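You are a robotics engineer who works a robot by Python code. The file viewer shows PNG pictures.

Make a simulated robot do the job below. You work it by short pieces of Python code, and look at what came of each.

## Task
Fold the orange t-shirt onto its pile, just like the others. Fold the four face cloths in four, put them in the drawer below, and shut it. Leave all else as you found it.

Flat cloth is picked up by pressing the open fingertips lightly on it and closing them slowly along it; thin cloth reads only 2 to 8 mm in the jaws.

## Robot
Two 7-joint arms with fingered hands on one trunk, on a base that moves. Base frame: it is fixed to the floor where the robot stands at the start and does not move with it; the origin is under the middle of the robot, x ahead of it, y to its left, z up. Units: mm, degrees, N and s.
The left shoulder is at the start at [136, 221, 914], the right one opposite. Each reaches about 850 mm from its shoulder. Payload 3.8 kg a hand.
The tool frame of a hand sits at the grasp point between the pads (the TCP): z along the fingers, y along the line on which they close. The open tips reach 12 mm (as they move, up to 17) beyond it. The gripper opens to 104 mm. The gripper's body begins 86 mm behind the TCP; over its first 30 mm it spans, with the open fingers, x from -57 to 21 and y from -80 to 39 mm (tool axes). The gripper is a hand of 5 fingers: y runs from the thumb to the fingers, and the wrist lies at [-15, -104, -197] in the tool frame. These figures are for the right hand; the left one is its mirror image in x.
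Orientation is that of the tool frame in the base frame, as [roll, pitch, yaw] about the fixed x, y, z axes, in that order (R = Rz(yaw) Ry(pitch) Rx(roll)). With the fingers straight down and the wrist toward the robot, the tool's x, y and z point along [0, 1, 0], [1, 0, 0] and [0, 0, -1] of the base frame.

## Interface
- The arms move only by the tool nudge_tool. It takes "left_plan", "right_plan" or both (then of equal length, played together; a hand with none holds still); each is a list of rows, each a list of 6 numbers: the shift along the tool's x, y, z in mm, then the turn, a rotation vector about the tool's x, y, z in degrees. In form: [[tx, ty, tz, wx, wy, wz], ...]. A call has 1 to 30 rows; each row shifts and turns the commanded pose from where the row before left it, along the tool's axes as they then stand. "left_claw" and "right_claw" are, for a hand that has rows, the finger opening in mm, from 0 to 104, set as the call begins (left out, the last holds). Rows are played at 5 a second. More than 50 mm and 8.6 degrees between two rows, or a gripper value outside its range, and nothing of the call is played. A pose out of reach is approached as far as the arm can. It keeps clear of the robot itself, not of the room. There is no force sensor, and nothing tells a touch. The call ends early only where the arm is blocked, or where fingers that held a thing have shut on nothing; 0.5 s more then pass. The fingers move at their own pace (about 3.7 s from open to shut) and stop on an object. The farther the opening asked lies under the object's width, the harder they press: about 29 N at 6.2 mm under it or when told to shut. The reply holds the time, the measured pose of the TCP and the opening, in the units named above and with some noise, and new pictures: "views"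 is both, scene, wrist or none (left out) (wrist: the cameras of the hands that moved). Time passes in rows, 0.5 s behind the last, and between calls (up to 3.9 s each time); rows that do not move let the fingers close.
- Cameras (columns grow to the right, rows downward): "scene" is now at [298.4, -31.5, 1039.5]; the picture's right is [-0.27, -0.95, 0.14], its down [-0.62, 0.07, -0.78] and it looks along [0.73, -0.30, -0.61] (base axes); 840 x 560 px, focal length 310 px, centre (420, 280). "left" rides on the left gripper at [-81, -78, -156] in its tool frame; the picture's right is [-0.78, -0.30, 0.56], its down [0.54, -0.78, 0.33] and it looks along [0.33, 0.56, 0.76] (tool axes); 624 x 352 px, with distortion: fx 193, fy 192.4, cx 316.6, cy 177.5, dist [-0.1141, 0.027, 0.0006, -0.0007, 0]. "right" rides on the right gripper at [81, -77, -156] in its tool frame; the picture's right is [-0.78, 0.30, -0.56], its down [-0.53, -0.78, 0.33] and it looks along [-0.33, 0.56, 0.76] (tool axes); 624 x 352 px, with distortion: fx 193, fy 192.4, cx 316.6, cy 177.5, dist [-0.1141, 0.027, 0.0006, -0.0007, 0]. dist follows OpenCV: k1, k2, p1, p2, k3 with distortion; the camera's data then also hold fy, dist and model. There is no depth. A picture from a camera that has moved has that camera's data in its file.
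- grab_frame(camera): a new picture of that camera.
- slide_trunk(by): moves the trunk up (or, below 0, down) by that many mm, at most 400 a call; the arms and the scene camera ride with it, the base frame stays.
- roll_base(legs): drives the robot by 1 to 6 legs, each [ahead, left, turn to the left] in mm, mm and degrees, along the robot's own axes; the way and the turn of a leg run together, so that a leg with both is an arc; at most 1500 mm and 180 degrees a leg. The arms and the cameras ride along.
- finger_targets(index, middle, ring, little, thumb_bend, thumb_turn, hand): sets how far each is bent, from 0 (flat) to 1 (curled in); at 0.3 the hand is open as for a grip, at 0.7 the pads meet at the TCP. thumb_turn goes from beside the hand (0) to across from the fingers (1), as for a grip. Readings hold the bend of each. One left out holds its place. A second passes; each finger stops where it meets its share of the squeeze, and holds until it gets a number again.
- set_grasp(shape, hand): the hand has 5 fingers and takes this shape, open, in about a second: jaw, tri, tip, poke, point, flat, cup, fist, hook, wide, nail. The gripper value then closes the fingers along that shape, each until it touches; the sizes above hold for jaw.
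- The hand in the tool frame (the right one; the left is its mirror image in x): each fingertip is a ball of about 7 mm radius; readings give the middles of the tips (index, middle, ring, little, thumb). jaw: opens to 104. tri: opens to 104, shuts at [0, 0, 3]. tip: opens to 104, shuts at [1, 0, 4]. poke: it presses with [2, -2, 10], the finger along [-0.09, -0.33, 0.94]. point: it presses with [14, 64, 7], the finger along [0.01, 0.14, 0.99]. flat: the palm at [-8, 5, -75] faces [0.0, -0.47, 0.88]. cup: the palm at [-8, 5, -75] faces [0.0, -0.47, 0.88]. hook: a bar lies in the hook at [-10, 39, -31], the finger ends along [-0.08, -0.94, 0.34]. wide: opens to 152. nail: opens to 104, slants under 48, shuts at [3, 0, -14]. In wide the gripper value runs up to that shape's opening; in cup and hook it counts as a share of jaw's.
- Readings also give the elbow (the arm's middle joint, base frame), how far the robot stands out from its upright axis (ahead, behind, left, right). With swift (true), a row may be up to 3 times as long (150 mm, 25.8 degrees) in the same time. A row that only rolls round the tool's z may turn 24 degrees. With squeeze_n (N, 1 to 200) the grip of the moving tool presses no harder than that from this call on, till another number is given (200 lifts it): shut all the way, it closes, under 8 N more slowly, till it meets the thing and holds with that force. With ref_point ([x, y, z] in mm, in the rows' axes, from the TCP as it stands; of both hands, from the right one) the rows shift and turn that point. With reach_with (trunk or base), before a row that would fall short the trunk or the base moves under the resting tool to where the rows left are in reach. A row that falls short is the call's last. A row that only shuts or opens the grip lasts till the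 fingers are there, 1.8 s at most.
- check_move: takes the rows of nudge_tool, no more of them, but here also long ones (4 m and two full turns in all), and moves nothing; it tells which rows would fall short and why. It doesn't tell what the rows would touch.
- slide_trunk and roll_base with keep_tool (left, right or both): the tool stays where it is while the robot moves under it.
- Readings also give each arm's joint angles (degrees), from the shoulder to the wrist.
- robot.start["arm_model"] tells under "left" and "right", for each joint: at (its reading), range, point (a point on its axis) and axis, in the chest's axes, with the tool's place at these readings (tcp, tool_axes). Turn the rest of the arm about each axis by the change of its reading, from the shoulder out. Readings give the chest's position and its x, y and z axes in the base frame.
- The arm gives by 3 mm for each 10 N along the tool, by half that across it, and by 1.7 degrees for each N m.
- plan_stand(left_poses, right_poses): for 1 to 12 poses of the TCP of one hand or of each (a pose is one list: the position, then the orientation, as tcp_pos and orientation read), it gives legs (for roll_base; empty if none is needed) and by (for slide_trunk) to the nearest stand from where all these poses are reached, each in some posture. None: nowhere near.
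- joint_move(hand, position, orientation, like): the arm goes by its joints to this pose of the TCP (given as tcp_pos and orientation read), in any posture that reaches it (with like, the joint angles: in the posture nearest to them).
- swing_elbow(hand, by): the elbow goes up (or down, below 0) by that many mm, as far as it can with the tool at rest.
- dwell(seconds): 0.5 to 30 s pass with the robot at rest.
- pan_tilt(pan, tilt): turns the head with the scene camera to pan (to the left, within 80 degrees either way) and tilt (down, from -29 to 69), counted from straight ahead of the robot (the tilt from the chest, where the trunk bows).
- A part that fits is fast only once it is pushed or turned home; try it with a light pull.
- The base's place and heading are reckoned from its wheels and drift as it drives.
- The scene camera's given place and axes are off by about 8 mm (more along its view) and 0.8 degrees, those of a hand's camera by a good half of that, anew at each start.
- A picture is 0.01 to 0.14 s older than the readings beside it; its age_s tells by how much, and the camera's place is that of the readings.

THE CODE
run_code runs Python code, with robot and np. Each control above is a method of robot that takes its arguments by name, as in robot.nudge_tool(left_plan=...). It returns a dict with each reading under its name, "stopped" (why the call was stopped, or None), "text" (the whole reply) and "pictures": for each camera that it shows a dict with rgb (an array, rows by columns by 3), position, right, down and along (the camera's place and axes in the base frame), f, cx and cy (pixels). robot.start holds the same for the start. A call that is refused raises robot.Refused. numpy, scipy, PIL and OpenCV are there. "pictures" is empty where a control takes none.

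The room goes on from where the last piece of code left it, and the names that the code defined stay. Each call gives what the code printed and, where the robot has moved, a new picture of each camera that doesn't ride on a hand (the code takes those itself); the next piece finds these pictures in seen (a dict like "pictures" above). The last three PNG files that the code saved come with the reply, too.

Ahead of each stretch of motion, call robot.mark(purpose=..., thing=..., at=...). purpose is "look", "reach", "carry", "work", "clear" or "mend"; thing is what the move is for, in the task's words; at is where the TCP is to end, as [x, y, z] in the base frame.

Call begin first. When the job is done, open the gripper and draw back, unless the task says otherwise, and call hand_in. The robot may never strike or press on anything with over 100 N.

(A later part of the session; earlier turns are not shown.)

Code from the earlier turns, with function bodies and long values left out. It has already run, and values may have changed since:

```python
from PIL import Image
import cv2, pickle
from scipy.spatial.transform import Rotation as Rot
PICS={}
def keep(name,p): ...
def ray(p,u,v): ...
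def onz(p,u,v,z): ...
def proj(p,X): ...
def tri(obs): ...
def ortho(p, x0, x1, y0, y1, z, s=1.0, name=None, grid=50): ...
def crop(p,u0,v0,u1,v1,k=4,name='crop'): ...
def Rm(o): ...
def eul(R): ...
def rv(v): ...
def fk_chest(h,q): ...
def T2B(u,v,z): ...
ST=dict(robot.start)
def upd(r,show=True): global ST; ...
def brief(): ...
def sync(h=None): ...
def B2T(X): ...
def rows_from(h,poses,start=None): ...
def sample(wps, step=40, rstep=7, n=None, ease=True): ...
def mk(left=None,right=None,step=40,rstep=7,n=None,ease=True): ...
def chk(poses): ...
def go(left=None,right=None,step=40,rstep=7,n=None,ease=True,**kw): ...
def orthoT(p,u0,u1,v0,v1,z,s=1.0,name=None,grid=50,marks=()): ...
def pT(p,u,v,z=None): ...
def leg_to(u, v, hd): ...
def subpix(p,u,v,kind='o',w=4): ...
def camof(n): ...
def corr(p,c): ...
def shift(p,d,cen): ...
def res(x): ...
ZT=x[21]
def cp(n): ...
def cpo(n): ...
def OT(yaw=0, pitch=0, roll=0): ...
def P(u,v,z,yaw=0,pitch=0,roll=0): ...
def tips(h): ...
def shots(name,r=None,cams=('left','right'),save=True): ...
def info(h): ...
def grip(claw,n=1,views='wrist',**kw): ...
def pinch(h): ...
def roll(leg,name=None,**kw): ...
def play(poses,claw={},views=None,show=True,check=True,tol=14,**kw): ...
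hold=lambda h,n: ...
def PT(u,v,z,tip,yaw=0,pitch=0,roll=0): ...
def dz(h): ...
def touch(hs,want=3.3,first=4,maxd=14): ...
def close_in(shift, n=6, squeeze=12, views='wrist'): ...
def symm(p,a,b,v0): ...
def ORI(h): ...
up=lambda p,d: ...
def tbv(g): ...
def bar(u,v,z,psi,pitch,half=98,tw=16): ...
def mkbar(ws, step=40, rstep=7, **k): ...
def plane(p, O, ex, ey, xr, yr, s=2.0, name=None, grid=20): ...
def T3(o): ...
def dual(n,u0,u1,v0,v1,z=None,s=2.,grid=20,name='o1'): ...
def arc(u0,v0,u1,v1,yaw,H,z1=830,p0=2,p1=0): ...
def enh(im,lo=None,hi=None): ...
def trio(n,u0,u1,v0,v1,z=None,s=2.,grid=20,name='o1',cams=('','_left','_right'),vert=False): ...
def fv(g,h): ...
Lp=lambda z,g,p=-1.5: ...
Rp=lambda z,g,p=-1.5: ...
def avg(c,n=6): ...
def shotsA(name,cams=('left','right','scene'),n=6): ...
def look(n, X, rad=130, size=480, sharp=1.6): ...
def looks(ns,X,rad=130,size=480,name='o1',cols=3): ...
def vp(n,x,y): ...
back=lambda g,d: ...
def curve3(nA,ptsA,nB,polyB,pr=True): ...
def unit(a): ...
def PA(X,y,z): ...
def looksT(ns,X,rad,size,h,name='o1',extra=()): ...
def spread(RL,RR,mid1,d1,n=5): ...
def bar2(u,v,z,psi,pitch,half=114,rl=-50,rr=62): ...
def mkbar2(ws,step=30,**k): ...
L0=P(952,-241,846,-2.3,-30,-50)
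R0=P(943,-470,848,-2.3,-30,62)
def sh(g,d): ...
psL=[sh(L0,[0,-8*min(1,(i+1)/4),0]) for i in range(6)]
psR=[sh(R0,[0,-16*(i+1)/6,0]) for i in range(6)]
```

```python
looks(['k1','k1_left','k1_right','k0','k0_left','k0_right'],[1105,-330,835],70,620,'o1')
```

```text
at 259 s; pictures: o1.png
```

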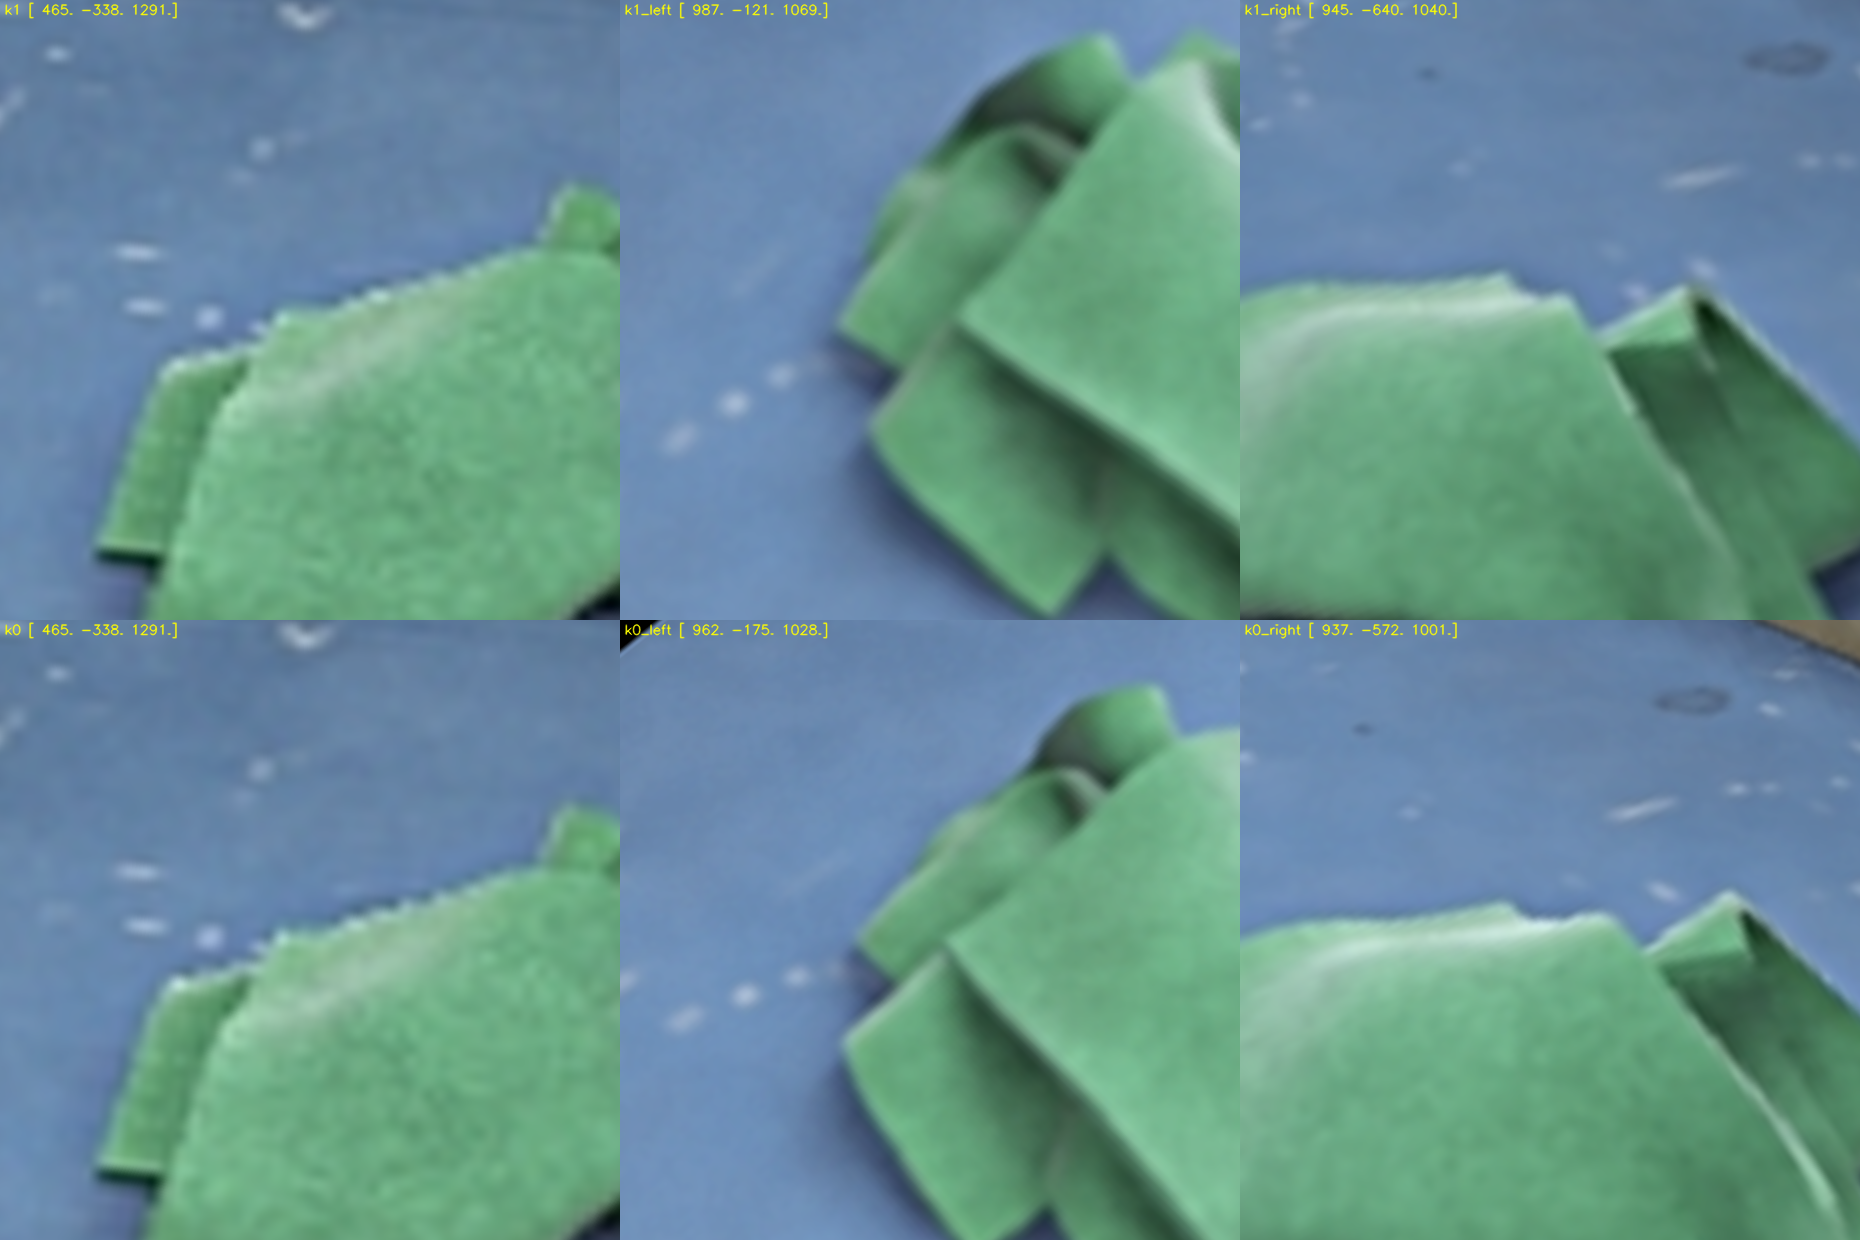

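```python
print('C2',T3([vp('k1',280,315),vp('k1_left',957-620,320),vp('k1_right',1507-1240,273),vp('k0_left',945-620,940-620),vp('k0_right',1510-1240,903-620)]))
print('flap far',T3([vp('k1',168,368),vp('k1_left',868-620,425),vp('k0_left',843-620,1045-620)]))
print('flap corner',T3([vp('k1',98,550),vp('k1_left',1050-620,613)]))
print('back corner',T3([vp('k1_left',837-620,328),vp('k0_left',857-620,945-620)]))
print('left edge')
curve3('k1',[(250,370),(222,410),(195,490),(165,560)],'k1_left',[(337,320),(480,425),(618,528)])
print('far edge')
curve3('k1',[(330,312),(400,288),(470,265),(530,247)],'k1_left',[(337,320),(410,230),(470,150),(520,85),(580,60)])
print('peak',T3([vp('k1',575,186),vp('k1_left',1105-620,35),vp('k1_right',1695-1240,285)]))
```

```text
C2 (array([1096.2, -324.3,  841.7]), [1.8, 1.2, 2.1, 0.8, 1.7])
flap far (array([1102.6, -299.4,  822.9]), [2.8, 2.9, 0.1])
flap corner (array([1051.3, -285.4,  809.6]), [1.1, 1.1])
back corner (array([1133.7, -334.4,  810.1]), [0.8, 0.8])
left edge
(250, 370) (array([1073.3, -317.5,  841.4]), [0.1, 0.1]) [413. 376.]
(222, 410) (array([1057.7, -312. ,  842.3]), [0.1, 0.1]) [469. 417.]
(195, 490) (array([1034.3, -307.1,  839. ]), [0.0, 0.0]) [565. 489.]
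(165, 560) (array([1020.4, -303.3,  834.5]), [3.0, 3.0]) [618. 528.]
far edge
(330, 312) (array([1094.9, -334.7,  841.6]), [0.0, 0.0]) [360. 292.]
(400, 288) (array([1089.9, -350.1,  851.7]), [0.1, 0.1]) [414. 225.]
(470, 265) (array([1086.1, -365. ,  860.6]), [0.1, 0.1]) [460. 163.]
(530, 247) (array([1082.6, -377.7,  867.9]), [0.0, 0.0]) [500. 111.]
peak (array([1098.2, -392. ,  874.3]), [4.2, 4.3, 4.7])
at 259 s; pictures: none, as the robot has not moved
```

```python
looks(['k1','k1_right','k0_right'],[1085,-465,815],65,620,'o1')
print(robot.plan_stand(right_poses=[list(T2B(1092,-478,811))+list(Rot.from_matrix(OT(6,2,0)).as_euler('xyz',degrees=True))])['text'])
ps=mk(right=[P(1050,-500,900,6,2,10),P(1092,-478,850,6,2,0),P(1092,-478,811,6,2,0)]);chk(ps)
print(ST.keys())
```

```text
legs: [[0.0, 0.0, 15.0]]
by: -200.0
right hand would fall short: row 12, 13, 14 (row 12: the arm is stretched; short by 6.0 mm and 1.0 degrees; the last pose is in reach with the trunk moved by -150.0 mm; with reach_with the robot looks for a place from which the rows are in reach)
right fingertips at the last pose, as now bent (base frame): [[1161.0, -346.0, 806.0], [1164.0, -362.0, 806.0], [1169.0, -379.0, 810.0], [1173.0, -392.0, 822.0], [1110.0, -363.0, 806.0]]
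dict_keys(['stopped', 'text', 'clock', 'left_tcp_pos', 'left_orientation', 'left_finger_gap', 'left_shape', 'left_bend', 'left_fingertips', 'left_joint angles', 'left_elbow', 'right_tcp_pos', 'right_orientation', 'right_finger_gap', 'right_shape', 'right_bend', 'right_fingertips', 'right_joint angles', 'right_elbow', 'trunk travel left (down, up)', 'robot x, y, heading', 'stands out', 'chest position', 'chest axes', 'head pan, tilt', 'pictures', 'arm_model', "left joints allow a turn about the tool's z of", "right joints allow a turn about the tool's z of", 'left hand out of reach, approached as far as the arm can', 'stopped in row 4 (left hand)'])
at 259 s; pictures: scene, o1.png
```

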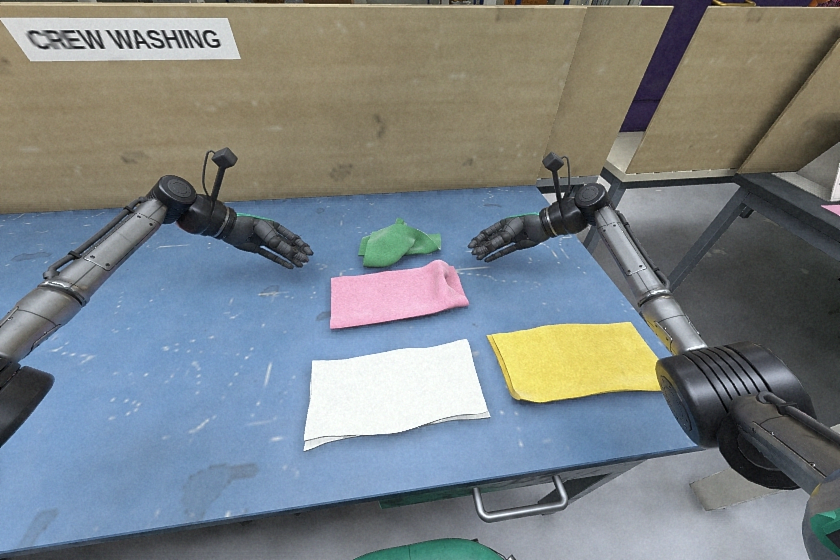

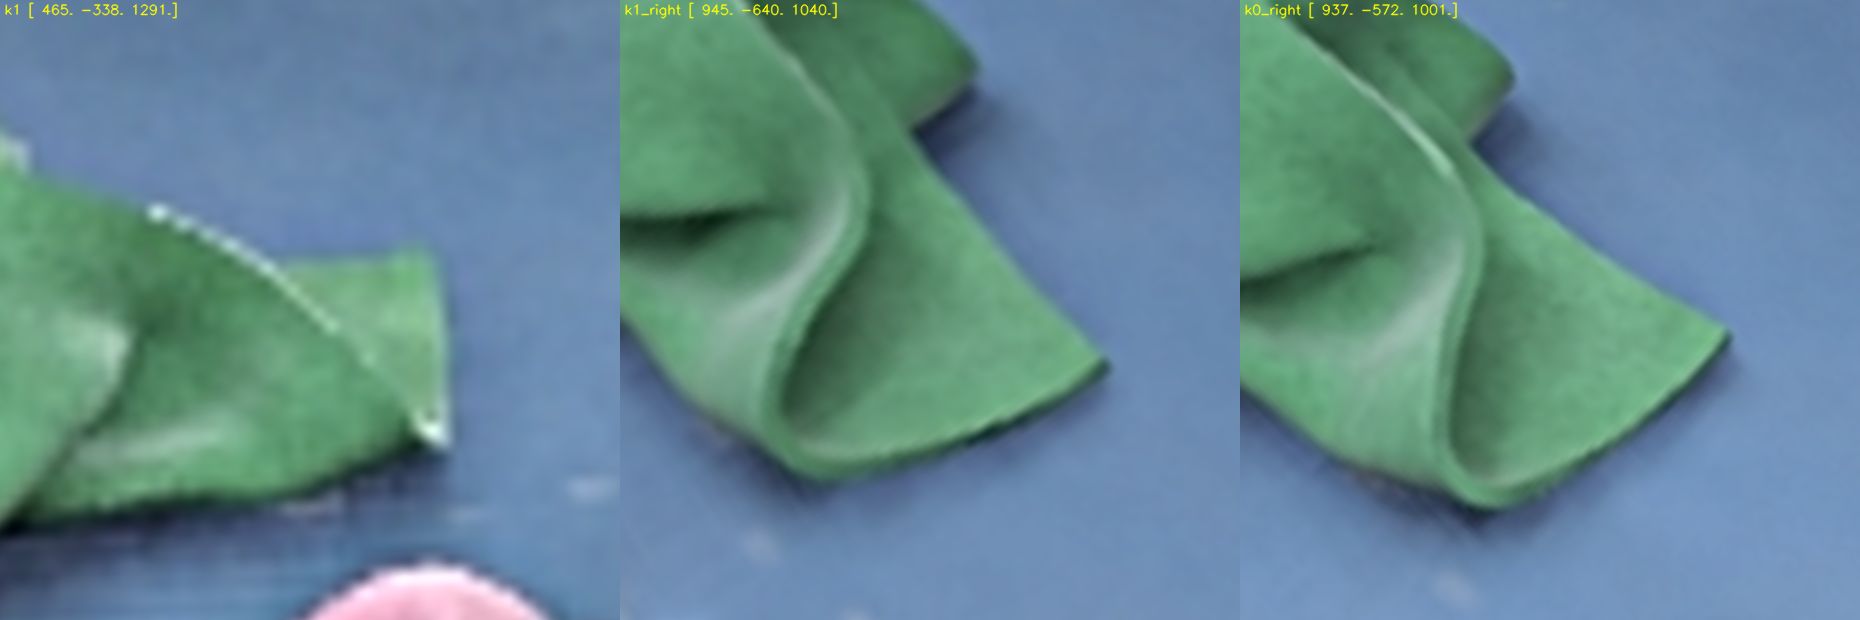

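```python
print('C1',T3([vp('k1',432,250),vp('k1_right',1105-620,362),vp('k0_right',1727-1240,330)]))
print('curl')
curve3('k1',[(440,435),(400,400),(350,345),(280,275),(220,240),(160,212)],'k1_right',[(215,472),(165,450),(152,400),(180,320),(235,255),(245,190),(220,120),(170,60),(120,5)])
print('F edge')
curve3('k1',[(380,260),(330,263),(290,265)],'k1_right',[(485,362),(400,270),(300,140)])
print('E edge')
curve3('k1',[(438,300),(443,350),(446,400)],'k1_right',[(485,362),(420,410),(330,445),(215,472)])
for n in('k1_right','k0_right'):
    print([pT(*vp(n,*q)) for q in ([(485,362),(420,410),(330,445),(215,472),(400,270),(300,140)] if n=='k1_right' else [(487,330),(420,405),(330,470),(250,500),(380,255),(280,195)])])
```

```text
C1 (array([1106.1, -496.4,  810.7]), [0.1, 0.3, 0.4])
curl
(440, 435) (array([1046.2, -484. ,  809.1]), [0.3, 0.3]) [215. 472.]
(400, 400) (array([1039.8, -474.1,  824.5]), [0.1, 0.1]) [154. 407.]
(350, 345) (array([1050.7, -466.3,  831.1]), [0.1, 0.1]) [175. 335.]
(280, 275) (array([1073. , -456.4,  834. ]), [0.1, 0.1]) [237. 245.]
(220, 240) (array([1083.1, -446. ,  837. ]), [0.2, 0.2]) [244. 189.]
(160, 212) (array([1086.4, -434.1,  843.6]), [0.1, 0.1]) [223. 127.]
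F edge
(380, 260) (array([1110.8, -486. ,  806.2]), [0.1, 0.1]) [465. 341.]
(330, 263) (array([1112.2, -475.1,  806. ]), [0.0, 0.0]) [436. 309.]
(290, 265) (array([1114. , -466.6,  805.3]), [0.1, 0.1]) [416. 288.]
E edge
(438, 300) (array([1093.4, -494.8,  806.9]), [0.0, 0.0]) [432. 401.]
(443, 350) (array([1076.9, -492. ,  806.3]), [0.0, 0.0]) [362. 432.]
(446, 400) (array([1056.6, -487.9,  809.3]), [0.0, 0.0]) [269. 459.]
[array([1109.8, -493.2,  805.9]), array([1090.2, -494.7,  805.9]), array([1069.9, -490.4,  805.9]), array([1047.9, -481.5,  805.9]), array([1114.3, -460.9,  805.9]), array([1125.5, -410.7,  805.9])]
[array([1109.7, -494.5,  805.9]), array([1083.3, -494.1,  805.9]), array([1059. , -488.7,  805.9]), array([1044.2, -480.4,  805.9]), array([1116. , -462.6,  805.9]), array([1119.5, -431.2,  805.9])]
at 259 s; pictures: none, as the robot has not moved
```

```python
robot.mark(purpose='reach',thing='green face cloth',at=list(T2B(1098,-480,812)))
roll([19,0,0])
r=go(right=[P(1050,-505,880,4,-5,22),P(1098,-480,832,4,2,0)],claw={'right':30},rstep=8)
shotsA('k2',n=3)
looksT(['k2','k2_left','k2_right'],[1090,-478,812],65,620,'right','o1',extra=[(q[0],q[1],806) for q in tips('right')[[0,1,4]]])
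print(tips('right'))
```

```text
base T [ 339.7 -332.1] hd 5.5 t 260.7 L [ 991.  -188.1  887.1] R [ 964.  -536.5  883.8]
right T [1096.9 -480.   832.5] err [-1.1 -0.1  0.5] rot 0.2 gap 29.5 q [ 75.   4. -43.  26.  33. -48.  12.] elb [ 664. -558. 1067.] t 263.4
[[1117.75642678 -472.46406642  829.39011714]
 [1119.88883072 -489.15843867  828.79784316]
 [1121.21752274 -506.11708332  834.17919514]
 [1124.46387055 -520.25199904  845.04590503]
 [1074.33840116 -481.56134814  829.26963005]]
at 263 s; pictures: scene, o1.png
```

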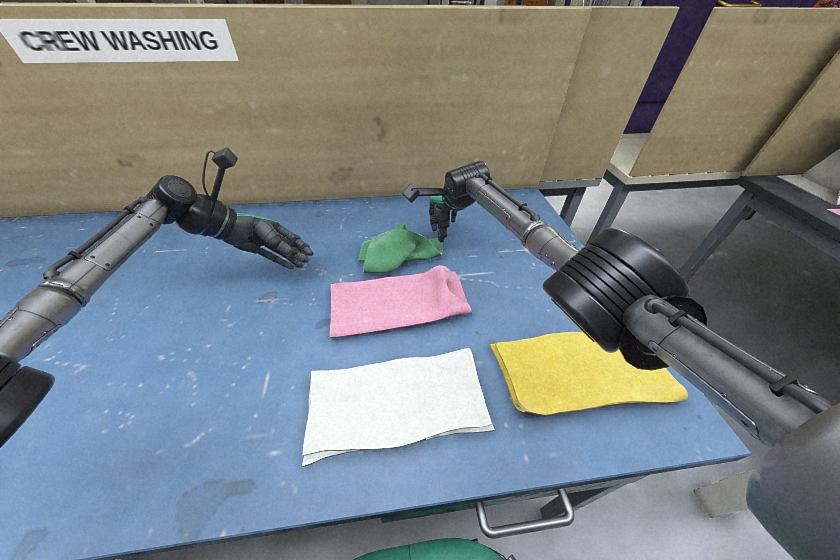

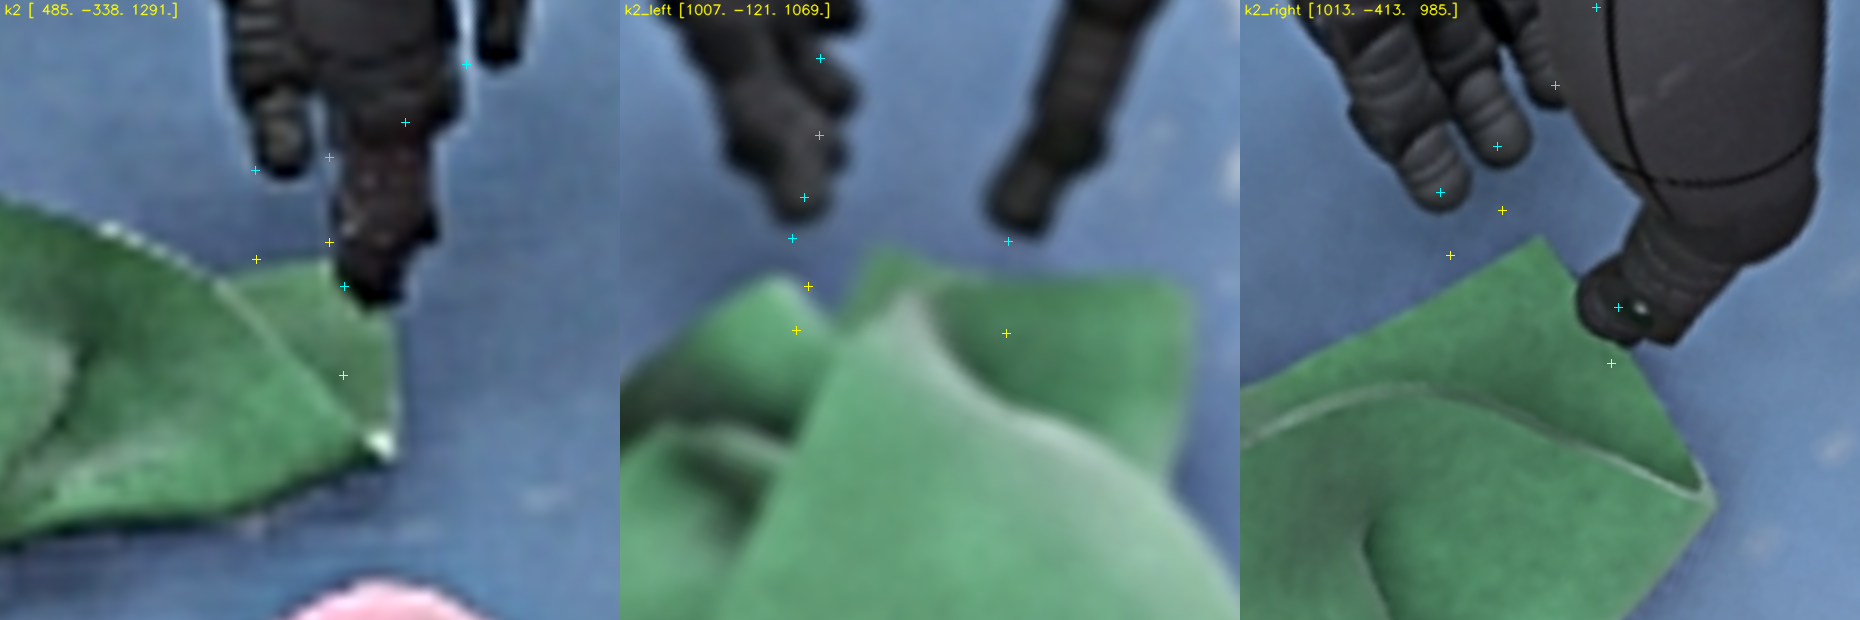

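```python
r=go(right=[P(1096,-472,822,4,2,0),P(1096,-471,813,4,2,0)],n=3,show=False)
info('right')
touch(['right'],want=3.3)
r=grip({'right':0},squeeze_n=13)
info('right');print(pinch('right'))
shotsA('k3',n=2)
looksT(['k3','k3_left','k3_right'],[1090,-472,812],65,620,'right','o1')
```

```text
right cmd [1096. -471.  813.] err [-0.8 -0.5  1.6] rot [-0.2  0.2  0.2] gap 29.5 tipz [  3.9   4.5  -0.9 -11.7   2.4] tipy [ 21.2  22.2  22.6  25.3 -22.7] abs z [811.5 810.9 816.3 827.1 811.3]
right cmd [1096.  -471.   810.1] err [-1.1  0.4  3.8] rot [-0.1  0.3  0.2] gap 27.0 tipz [  3.9   4.5  -0.9 -11.7   4. ] tipy [ 21.2  22.2  22.6  25.3 -21.5] abs z [810.8 810.2 815.5 826.3 809.1]
right cmd [1096.  -471.   810.1] err [-0.8  0.2  2.2] rot [-0.2  0.2  0.2] gap 0.0 tipz [  3.7   3.8  -1.2 -11.8   1.1] tipy [ 0.8  0.9 -0.6  2.2 -6.1] abs z [808.7 808.5 813.4 824.  811. ]
[10.  12.3]
at 268 s; pictures: scene, o1.png
```

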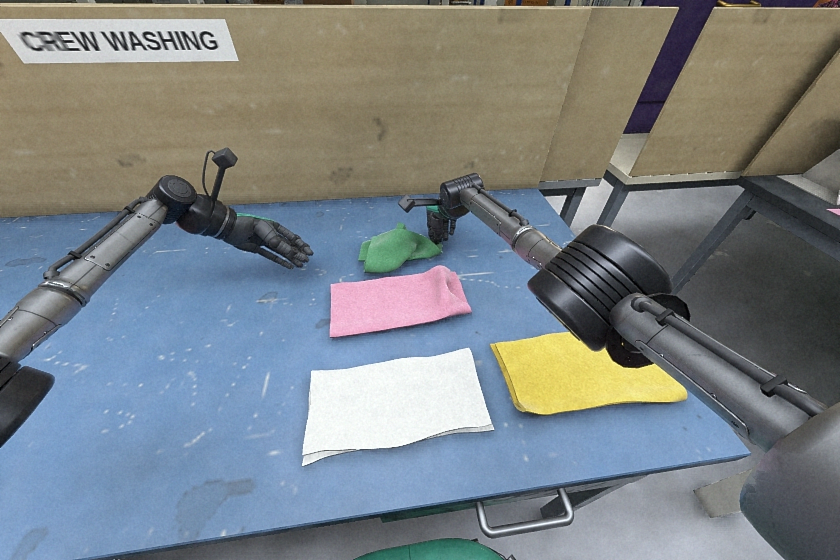

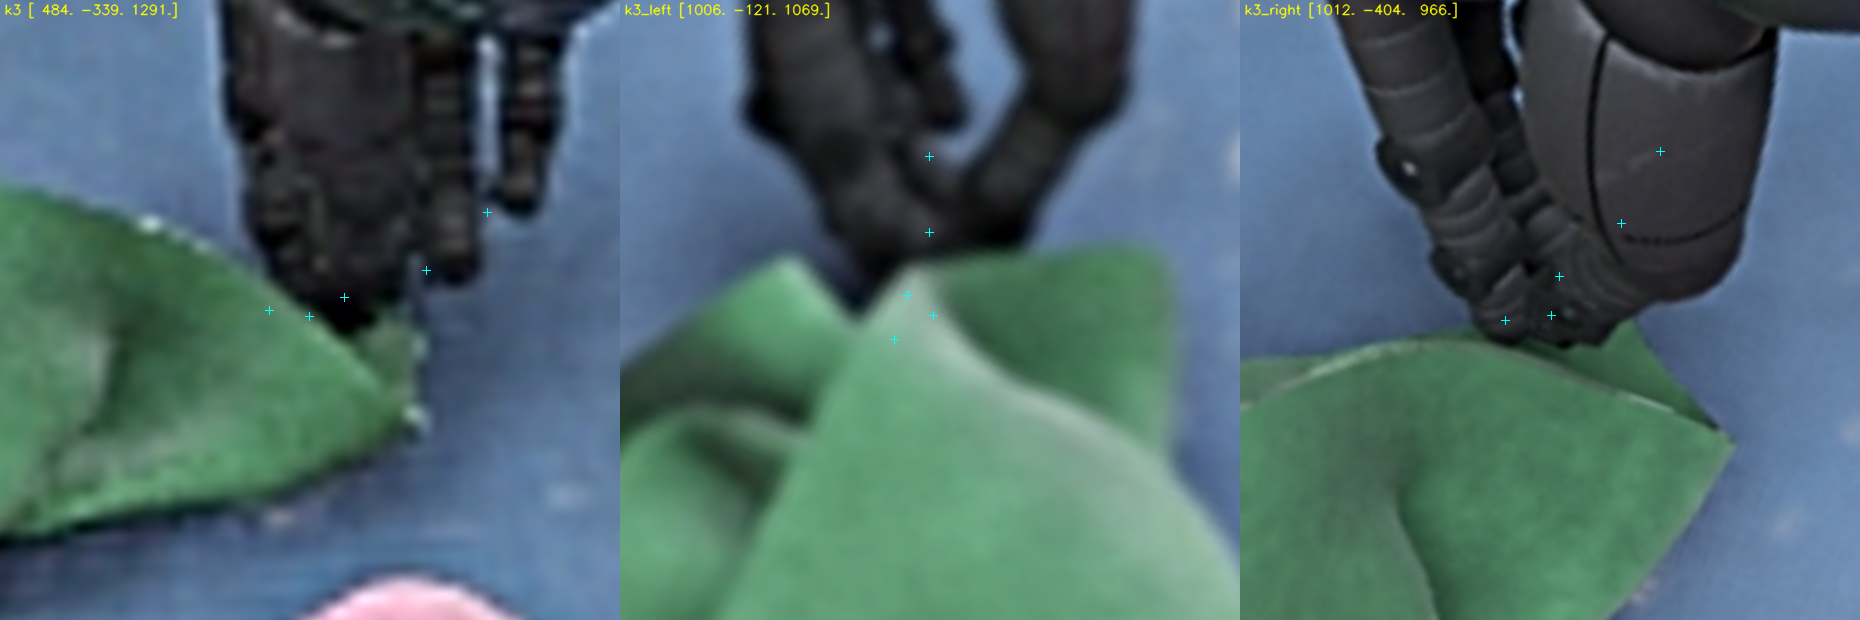

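```python
robot.mark(purpose='mend',thing='green face cloth',at=list(T2B(1096,-473,812)))
play({'right':[P(1096,-471,819,4,2,0),P(1096,-472,823,4,2,0)]},show=False)
r=play({'right':hold('right',1)},claw={'right':30},show=False)
shotsA('k4',n=3)
looksT(['k4','k4_left','k4_right'],[1095,-475,812],65,620,'right','o1',extra=[(q[0],q[1],806) for q in tips('right')[[0,1,4]]])
info('right')
```

```text
right cmd [1096. -472.  823.] err [-0.5  0.2  0.9] rot [-0.2  0.2  0.2] gap 28.8 tipz [  3.6   3.8  -0.4 -12.5   3. ] tipy [ 22.   22.1  21.9  24.5 -23.1] abs z [821.2 820.9 825.  837.2 820. ]
at 270 s; pictures: scene, o1.png
```

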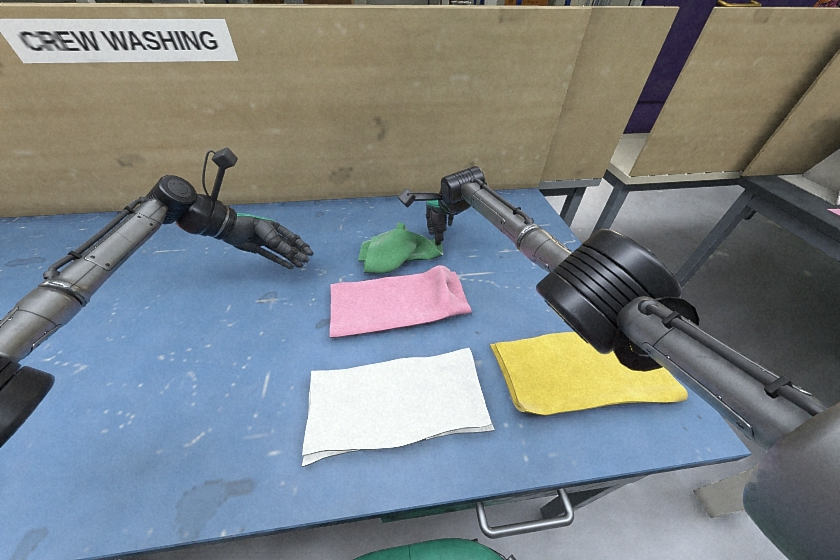

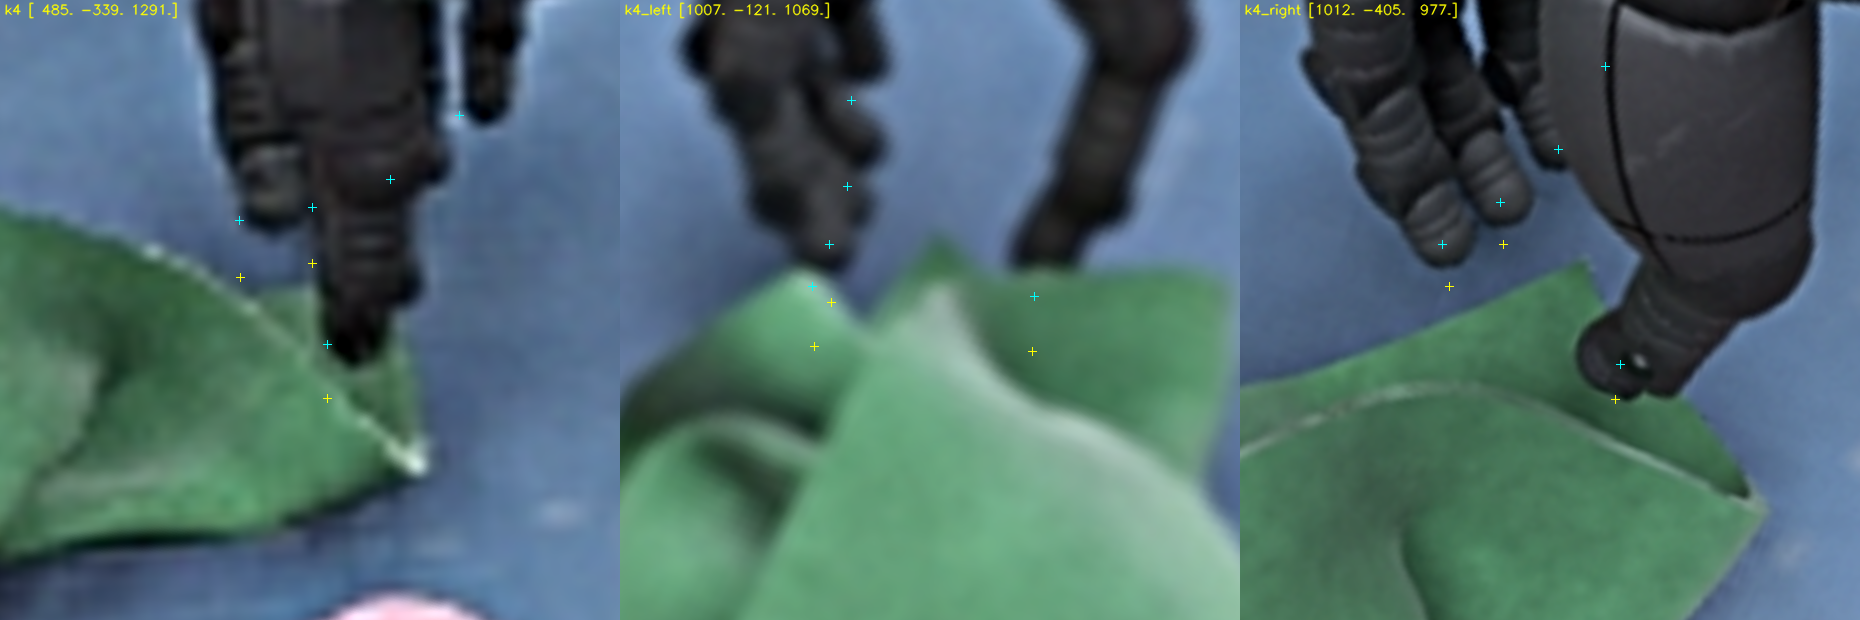

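```python
def land(g,gap):
    o=[]
    for t in ([6,gap/2+7,4],[-11,gap/2+7,4],[0,-gap/2-8,3]): o.append(B2T(g[0]+g[1]@np.array(t,float)))
    return o
g=P(1085,-470,812,18,2,0)
a=orthoT(cp('k4_right'),1030,1140,-520,-410,ZT,6,None,grid=10,marks=land(g,27))
b=orthoT(cp('k2_right'),1030,1140,-520,-410,ZT,6,None,grid=10,marks=land(g,27))
Image.fromarray(np.hstack([a,b])).save('o1.png');print(np.round(land(g,27)))
chk(mk(right=[up(g,10),g]))
```

```text
[[1103. -458.  809.]
 [1108. -474.  809.]
 [1065. -477.  808.]]
every row is in reach
right fingertips at the last pose, as now bent (base frame): [[1146.0, -336.0, 810.0], [1153.0, -351.0, 810.0], [1160.0, -367.0, 814.0], [1167.0, -380.0, 826.0], [1107.0, -360.0, 809.0]]
at 270 s; pictures: scene, o1.png
```

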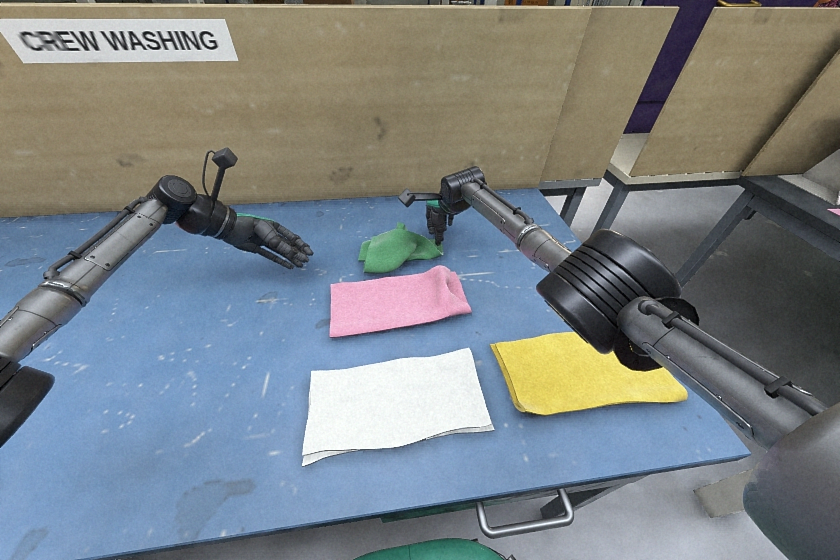

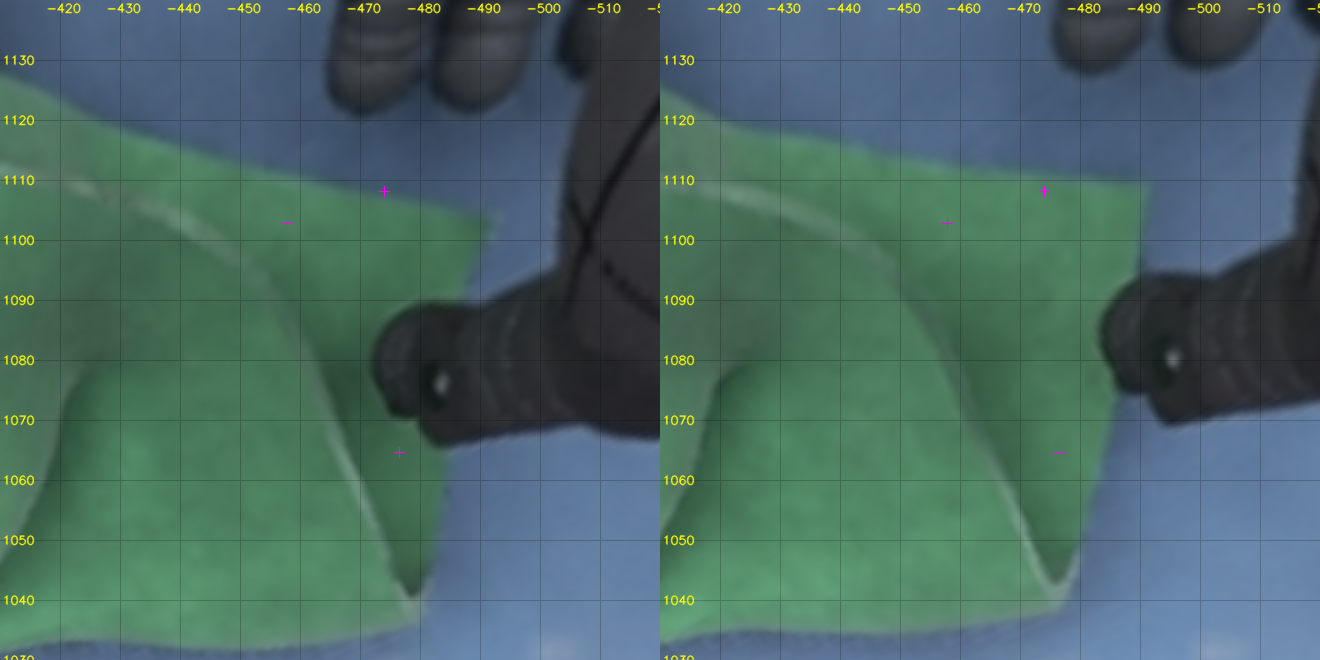

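```python
robot.mark(purpose='mend',thing='green face cloth',at=list(T2B(1083,-468.5,811)))
r=go(right=[P(1085,-470,821,16,2,0),P(1083,-468.5,812,18,2,0)],show=False)
info('right')
touch(['right'],want=3.6)
r=grip({'right':0},squeeze_n=13)
info('right');print(pinch('right'))
shotsA('k5',n=2)
looksT(['k5','k5_left','k5_right'],[1085,-472,812],65,620,'right','o1')
```

```text
right cmd [1083.  -468.5  812. ] err [-1.  -0.5  2. ] rot [-0.2 -0.1  0.2] gap 29.3 tipz [  3.6   3.8  -0.4 -12.5   3. ] tipy [ 22.   22.1  21.9  24.5 -21.8] abs z [811.2 811.1 815.3 827.5 810.2]
right cmd [1083.  -468.5  810.2] err [-0.7 -0.4  3.7] rot [-0.2 -0.2  0.2] gap 28.6 tipz [  3.6   3.8  -0.4 -12.5   3. ] tipy [ 22.   22.1  21.9  24.5 -21.8] abs z [811.1 811.  815.2 827.5 810.1]
right cmd [1083.  -468.5  810.2] err [-0.6  0.8  4.9] rot [-0.4 -0.1  0.2] gap 0.0 tipz [  4.    4.6   0.4 -11.8   3.8] tipy [  3.9   3.5  -0.8   2.4 -10.7] abs z [811.3 810.7 814.7 827.1 810.9]
[15.9 17.5]
at 274 s; pictures: scene, o1.png
```

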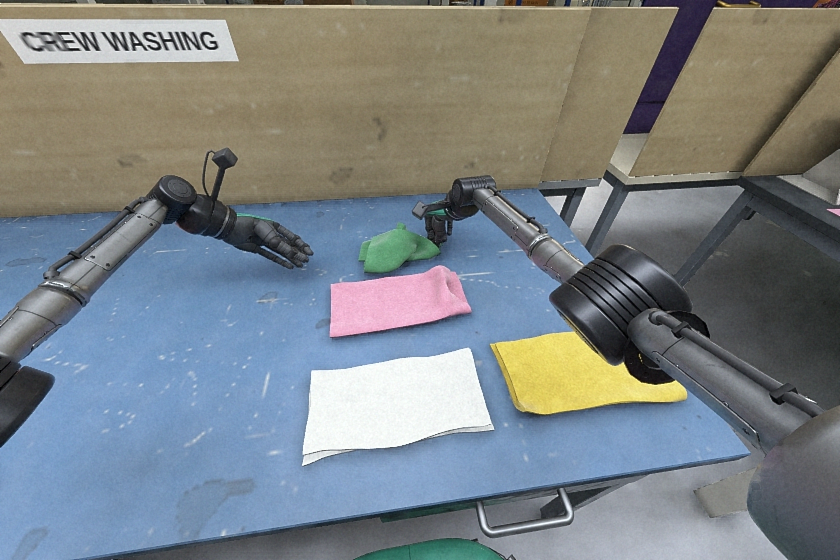

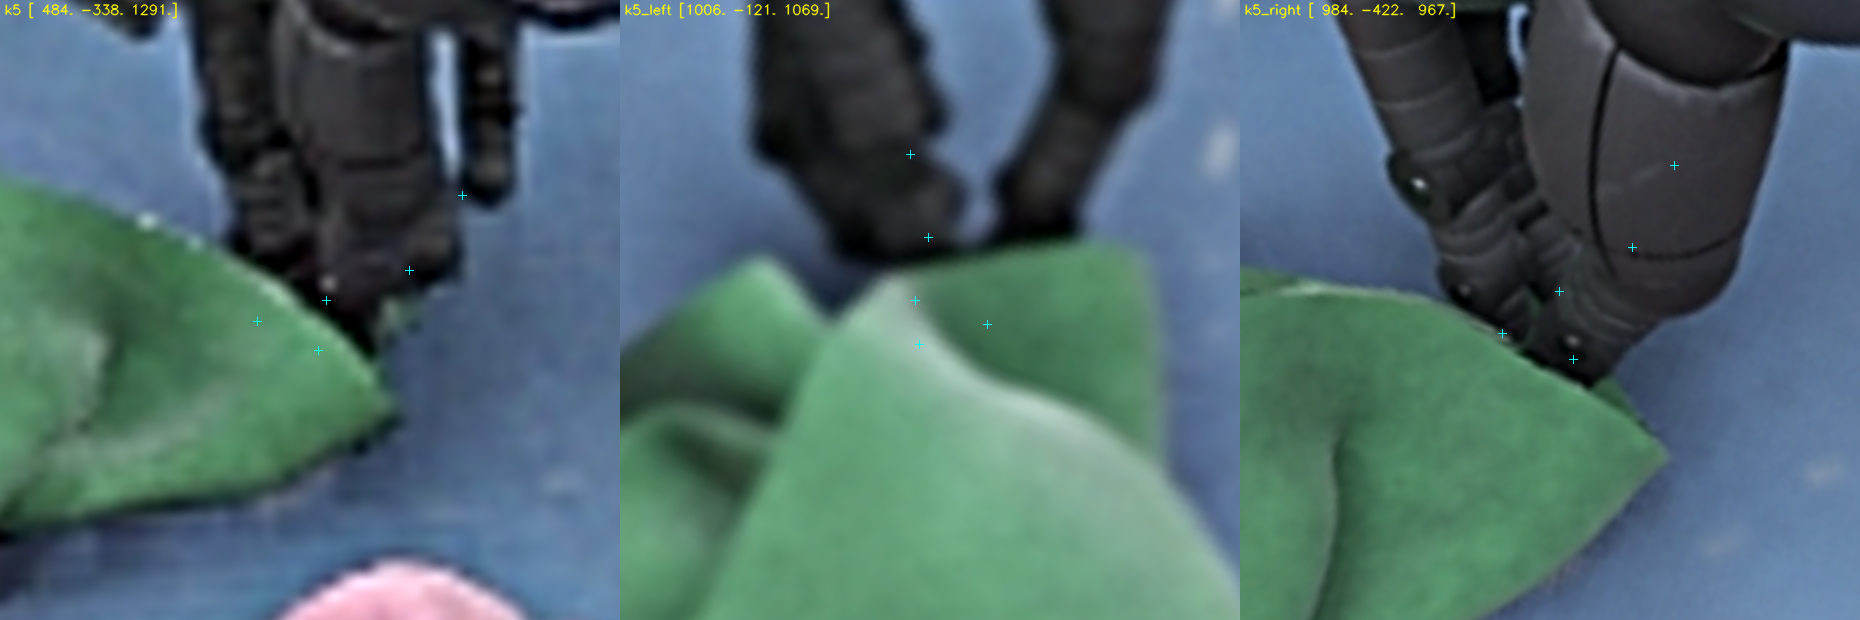

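```python
robot.mark(purpose='carry',thing='green face cloth',at=list(T2B(900,-400,1225)))
ps=mk(right=[P(1083,-468,830,18,2,0),P(1078,-450,920,18,8,5),P(1070,-415,1080,18,20,15),P(1040,-405,1200,18,25,22),P(900,-400,1225,18,22,25)],step=34)
print(len(ps['right']))
r=play(ps)
print(pinch('right'))
shotsA('k6',n=3)
looks(['k6','k6_left','k6_right'],[900,-400,1040],230,620,'o1')
```

```text
18
right T [ 897.9 -400.5 1225.3] err [-2.  -0.7  0.3] rot 0.3 gap 0.0 q [ 73.  24. -21. 104.  58. -86.  32.] elb [ 643. -667. 1071.] t 277.6
[15.1 18.2]
at 278 s; pictures: scene, o1.png
```

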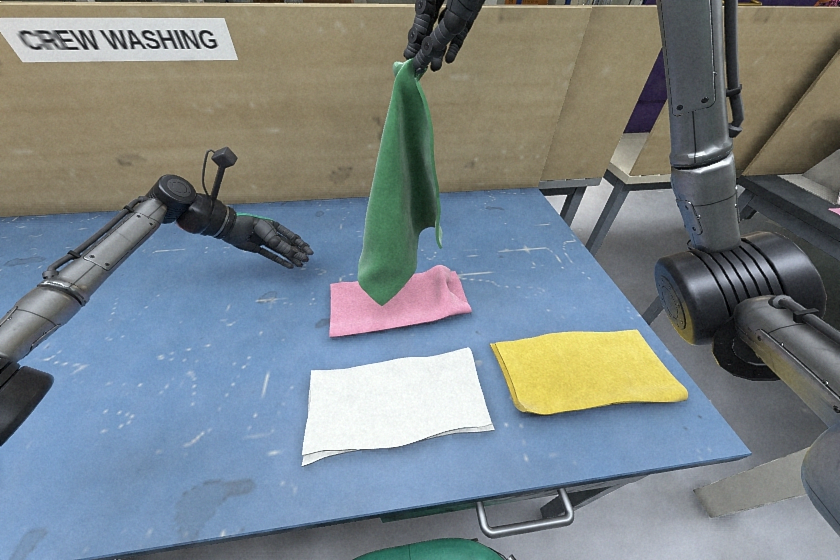

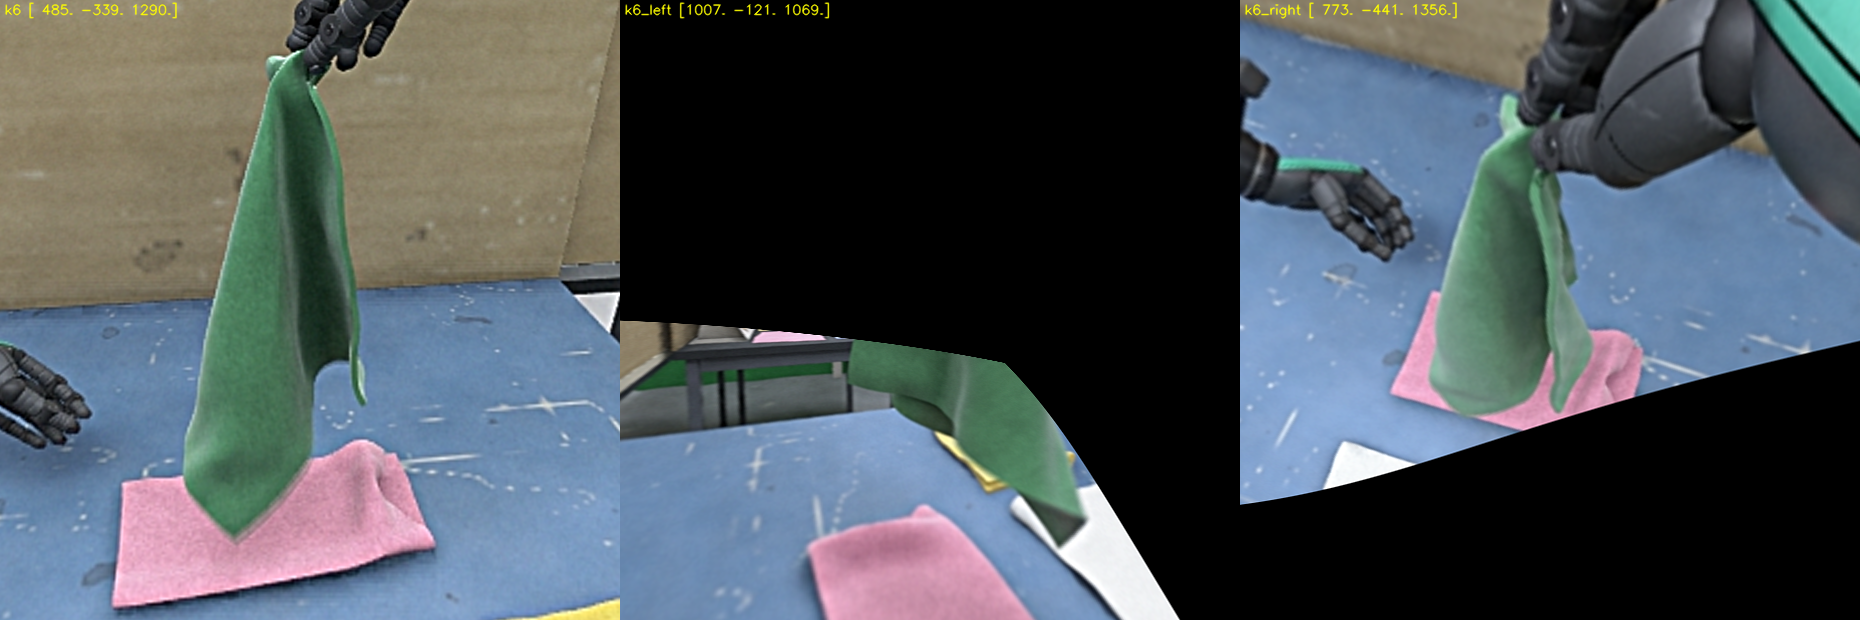

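```python
looks(['k6','k6_left','k6_right'],[870,-440,1000],110,620,'o1')
print(robot.start['arm_model']['right'])
```

```text
{'at': [-25.16, 58.8, 96.91, 125.0, 94.21, -97.07, 3.41], 'range': [[-66.0, 170.0], [-23.0, 147.0], [-147.0, 147.0], [2.0, 144.0], [-164.0, 164.0], [-115.0, 115.0], [-172.0, 172.0]], 'point': [[39.6, -152.0, 0.1], [39.6, -221.0, 0.2], [20.3, -295.9, -40.9], [-17.3, -486.0, -112.5], [16.6, -508.2, -11.3], [90.7, -492.7, 198.5], [139.9, -492.6, 173.9]], 'axis': [[0.0, -1.0, 0.0001], [-0.9053, 0.0001, 0.4249], [-0.2201, -0.8554, -0.4689], [-0.9424, 0.0624, 0.3286], [0.3325, 0.0694, 0.9405], [0.0334, -0.9975, 0.0618], [0.8944, 0.0022, -0.4472]], 'slides': [False, False, False, False, False, False, False], 'tcp': [272.0, -477.6, 68.3], 'tool_axes': [[-0.0068, 0.9999, -0.0086], [0.8954, 0.0099, 0.4452], [0.4452, -0.0047, -0.8954]]}
at 278 s; pictures: o1.png
```

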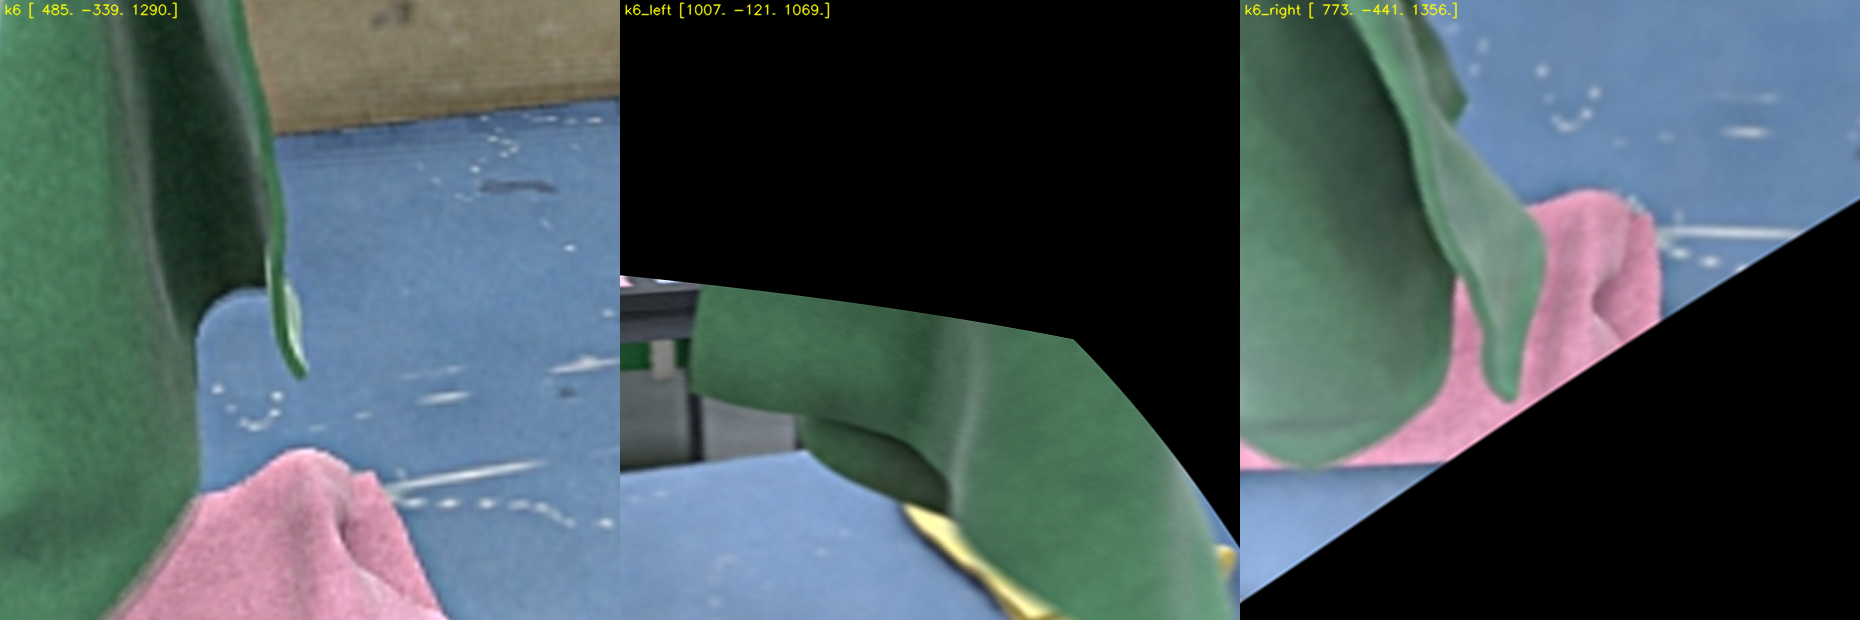

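```python
print('C2',T3([vp('k6',302,374),vp('k6_right',268,398)]))
print('E');curve3('k6',[(283,330),(275,280),(272,200),(258,100),(240,10)],'k6_right',[(262,398),(242,365),(235,300),(205,240),(180,170),(160,90),(120,10)])
print('H');curve3('k6',[(300,340),(295,300),(285,282)],'k6_right',[(275,398),(285,320),(300,260),(290,215),(250,165),(215,120)])
```

```text
C2 (array([ 837.8, -427.3,  998.5]), [1.6, 1.6])
E
(283, 330) (array([ 838.2, -422.6, 1017.4]), [0.0, 0.0]) [256. 388.]
(275, 280) (array([ 839.8, -420.6, 1036.6]), [0.1, 0.1]) [246. 372.]
(272, 200) (array([ 840.6, -420.3, 1066. ]), [0.0, 0.0]) [240. 348.]
(258, 100) (array([ 849.6, -418.8, 1095.9]), [0.1, 0.1]) [229. 288.]
(240, 10) (array([ 853.9, -415. , 1123.4]), [0.1, 0.1]) [204. 238.]
H
(300, 340) (array([ 840.6, -429. , 1010.2]), [0.0, 0.0]) [277. 386.]
(295, 300) (array([ 853.2, -430.6, 1017.6]), [0.0, 0.0]) [282. 345.]
(285, 282) (array([ 890.3, -436. ,  998.9]), [0.0, 0.0]) [299. 256.]
at 278 s; pictures: none, as the robot has not moved
```

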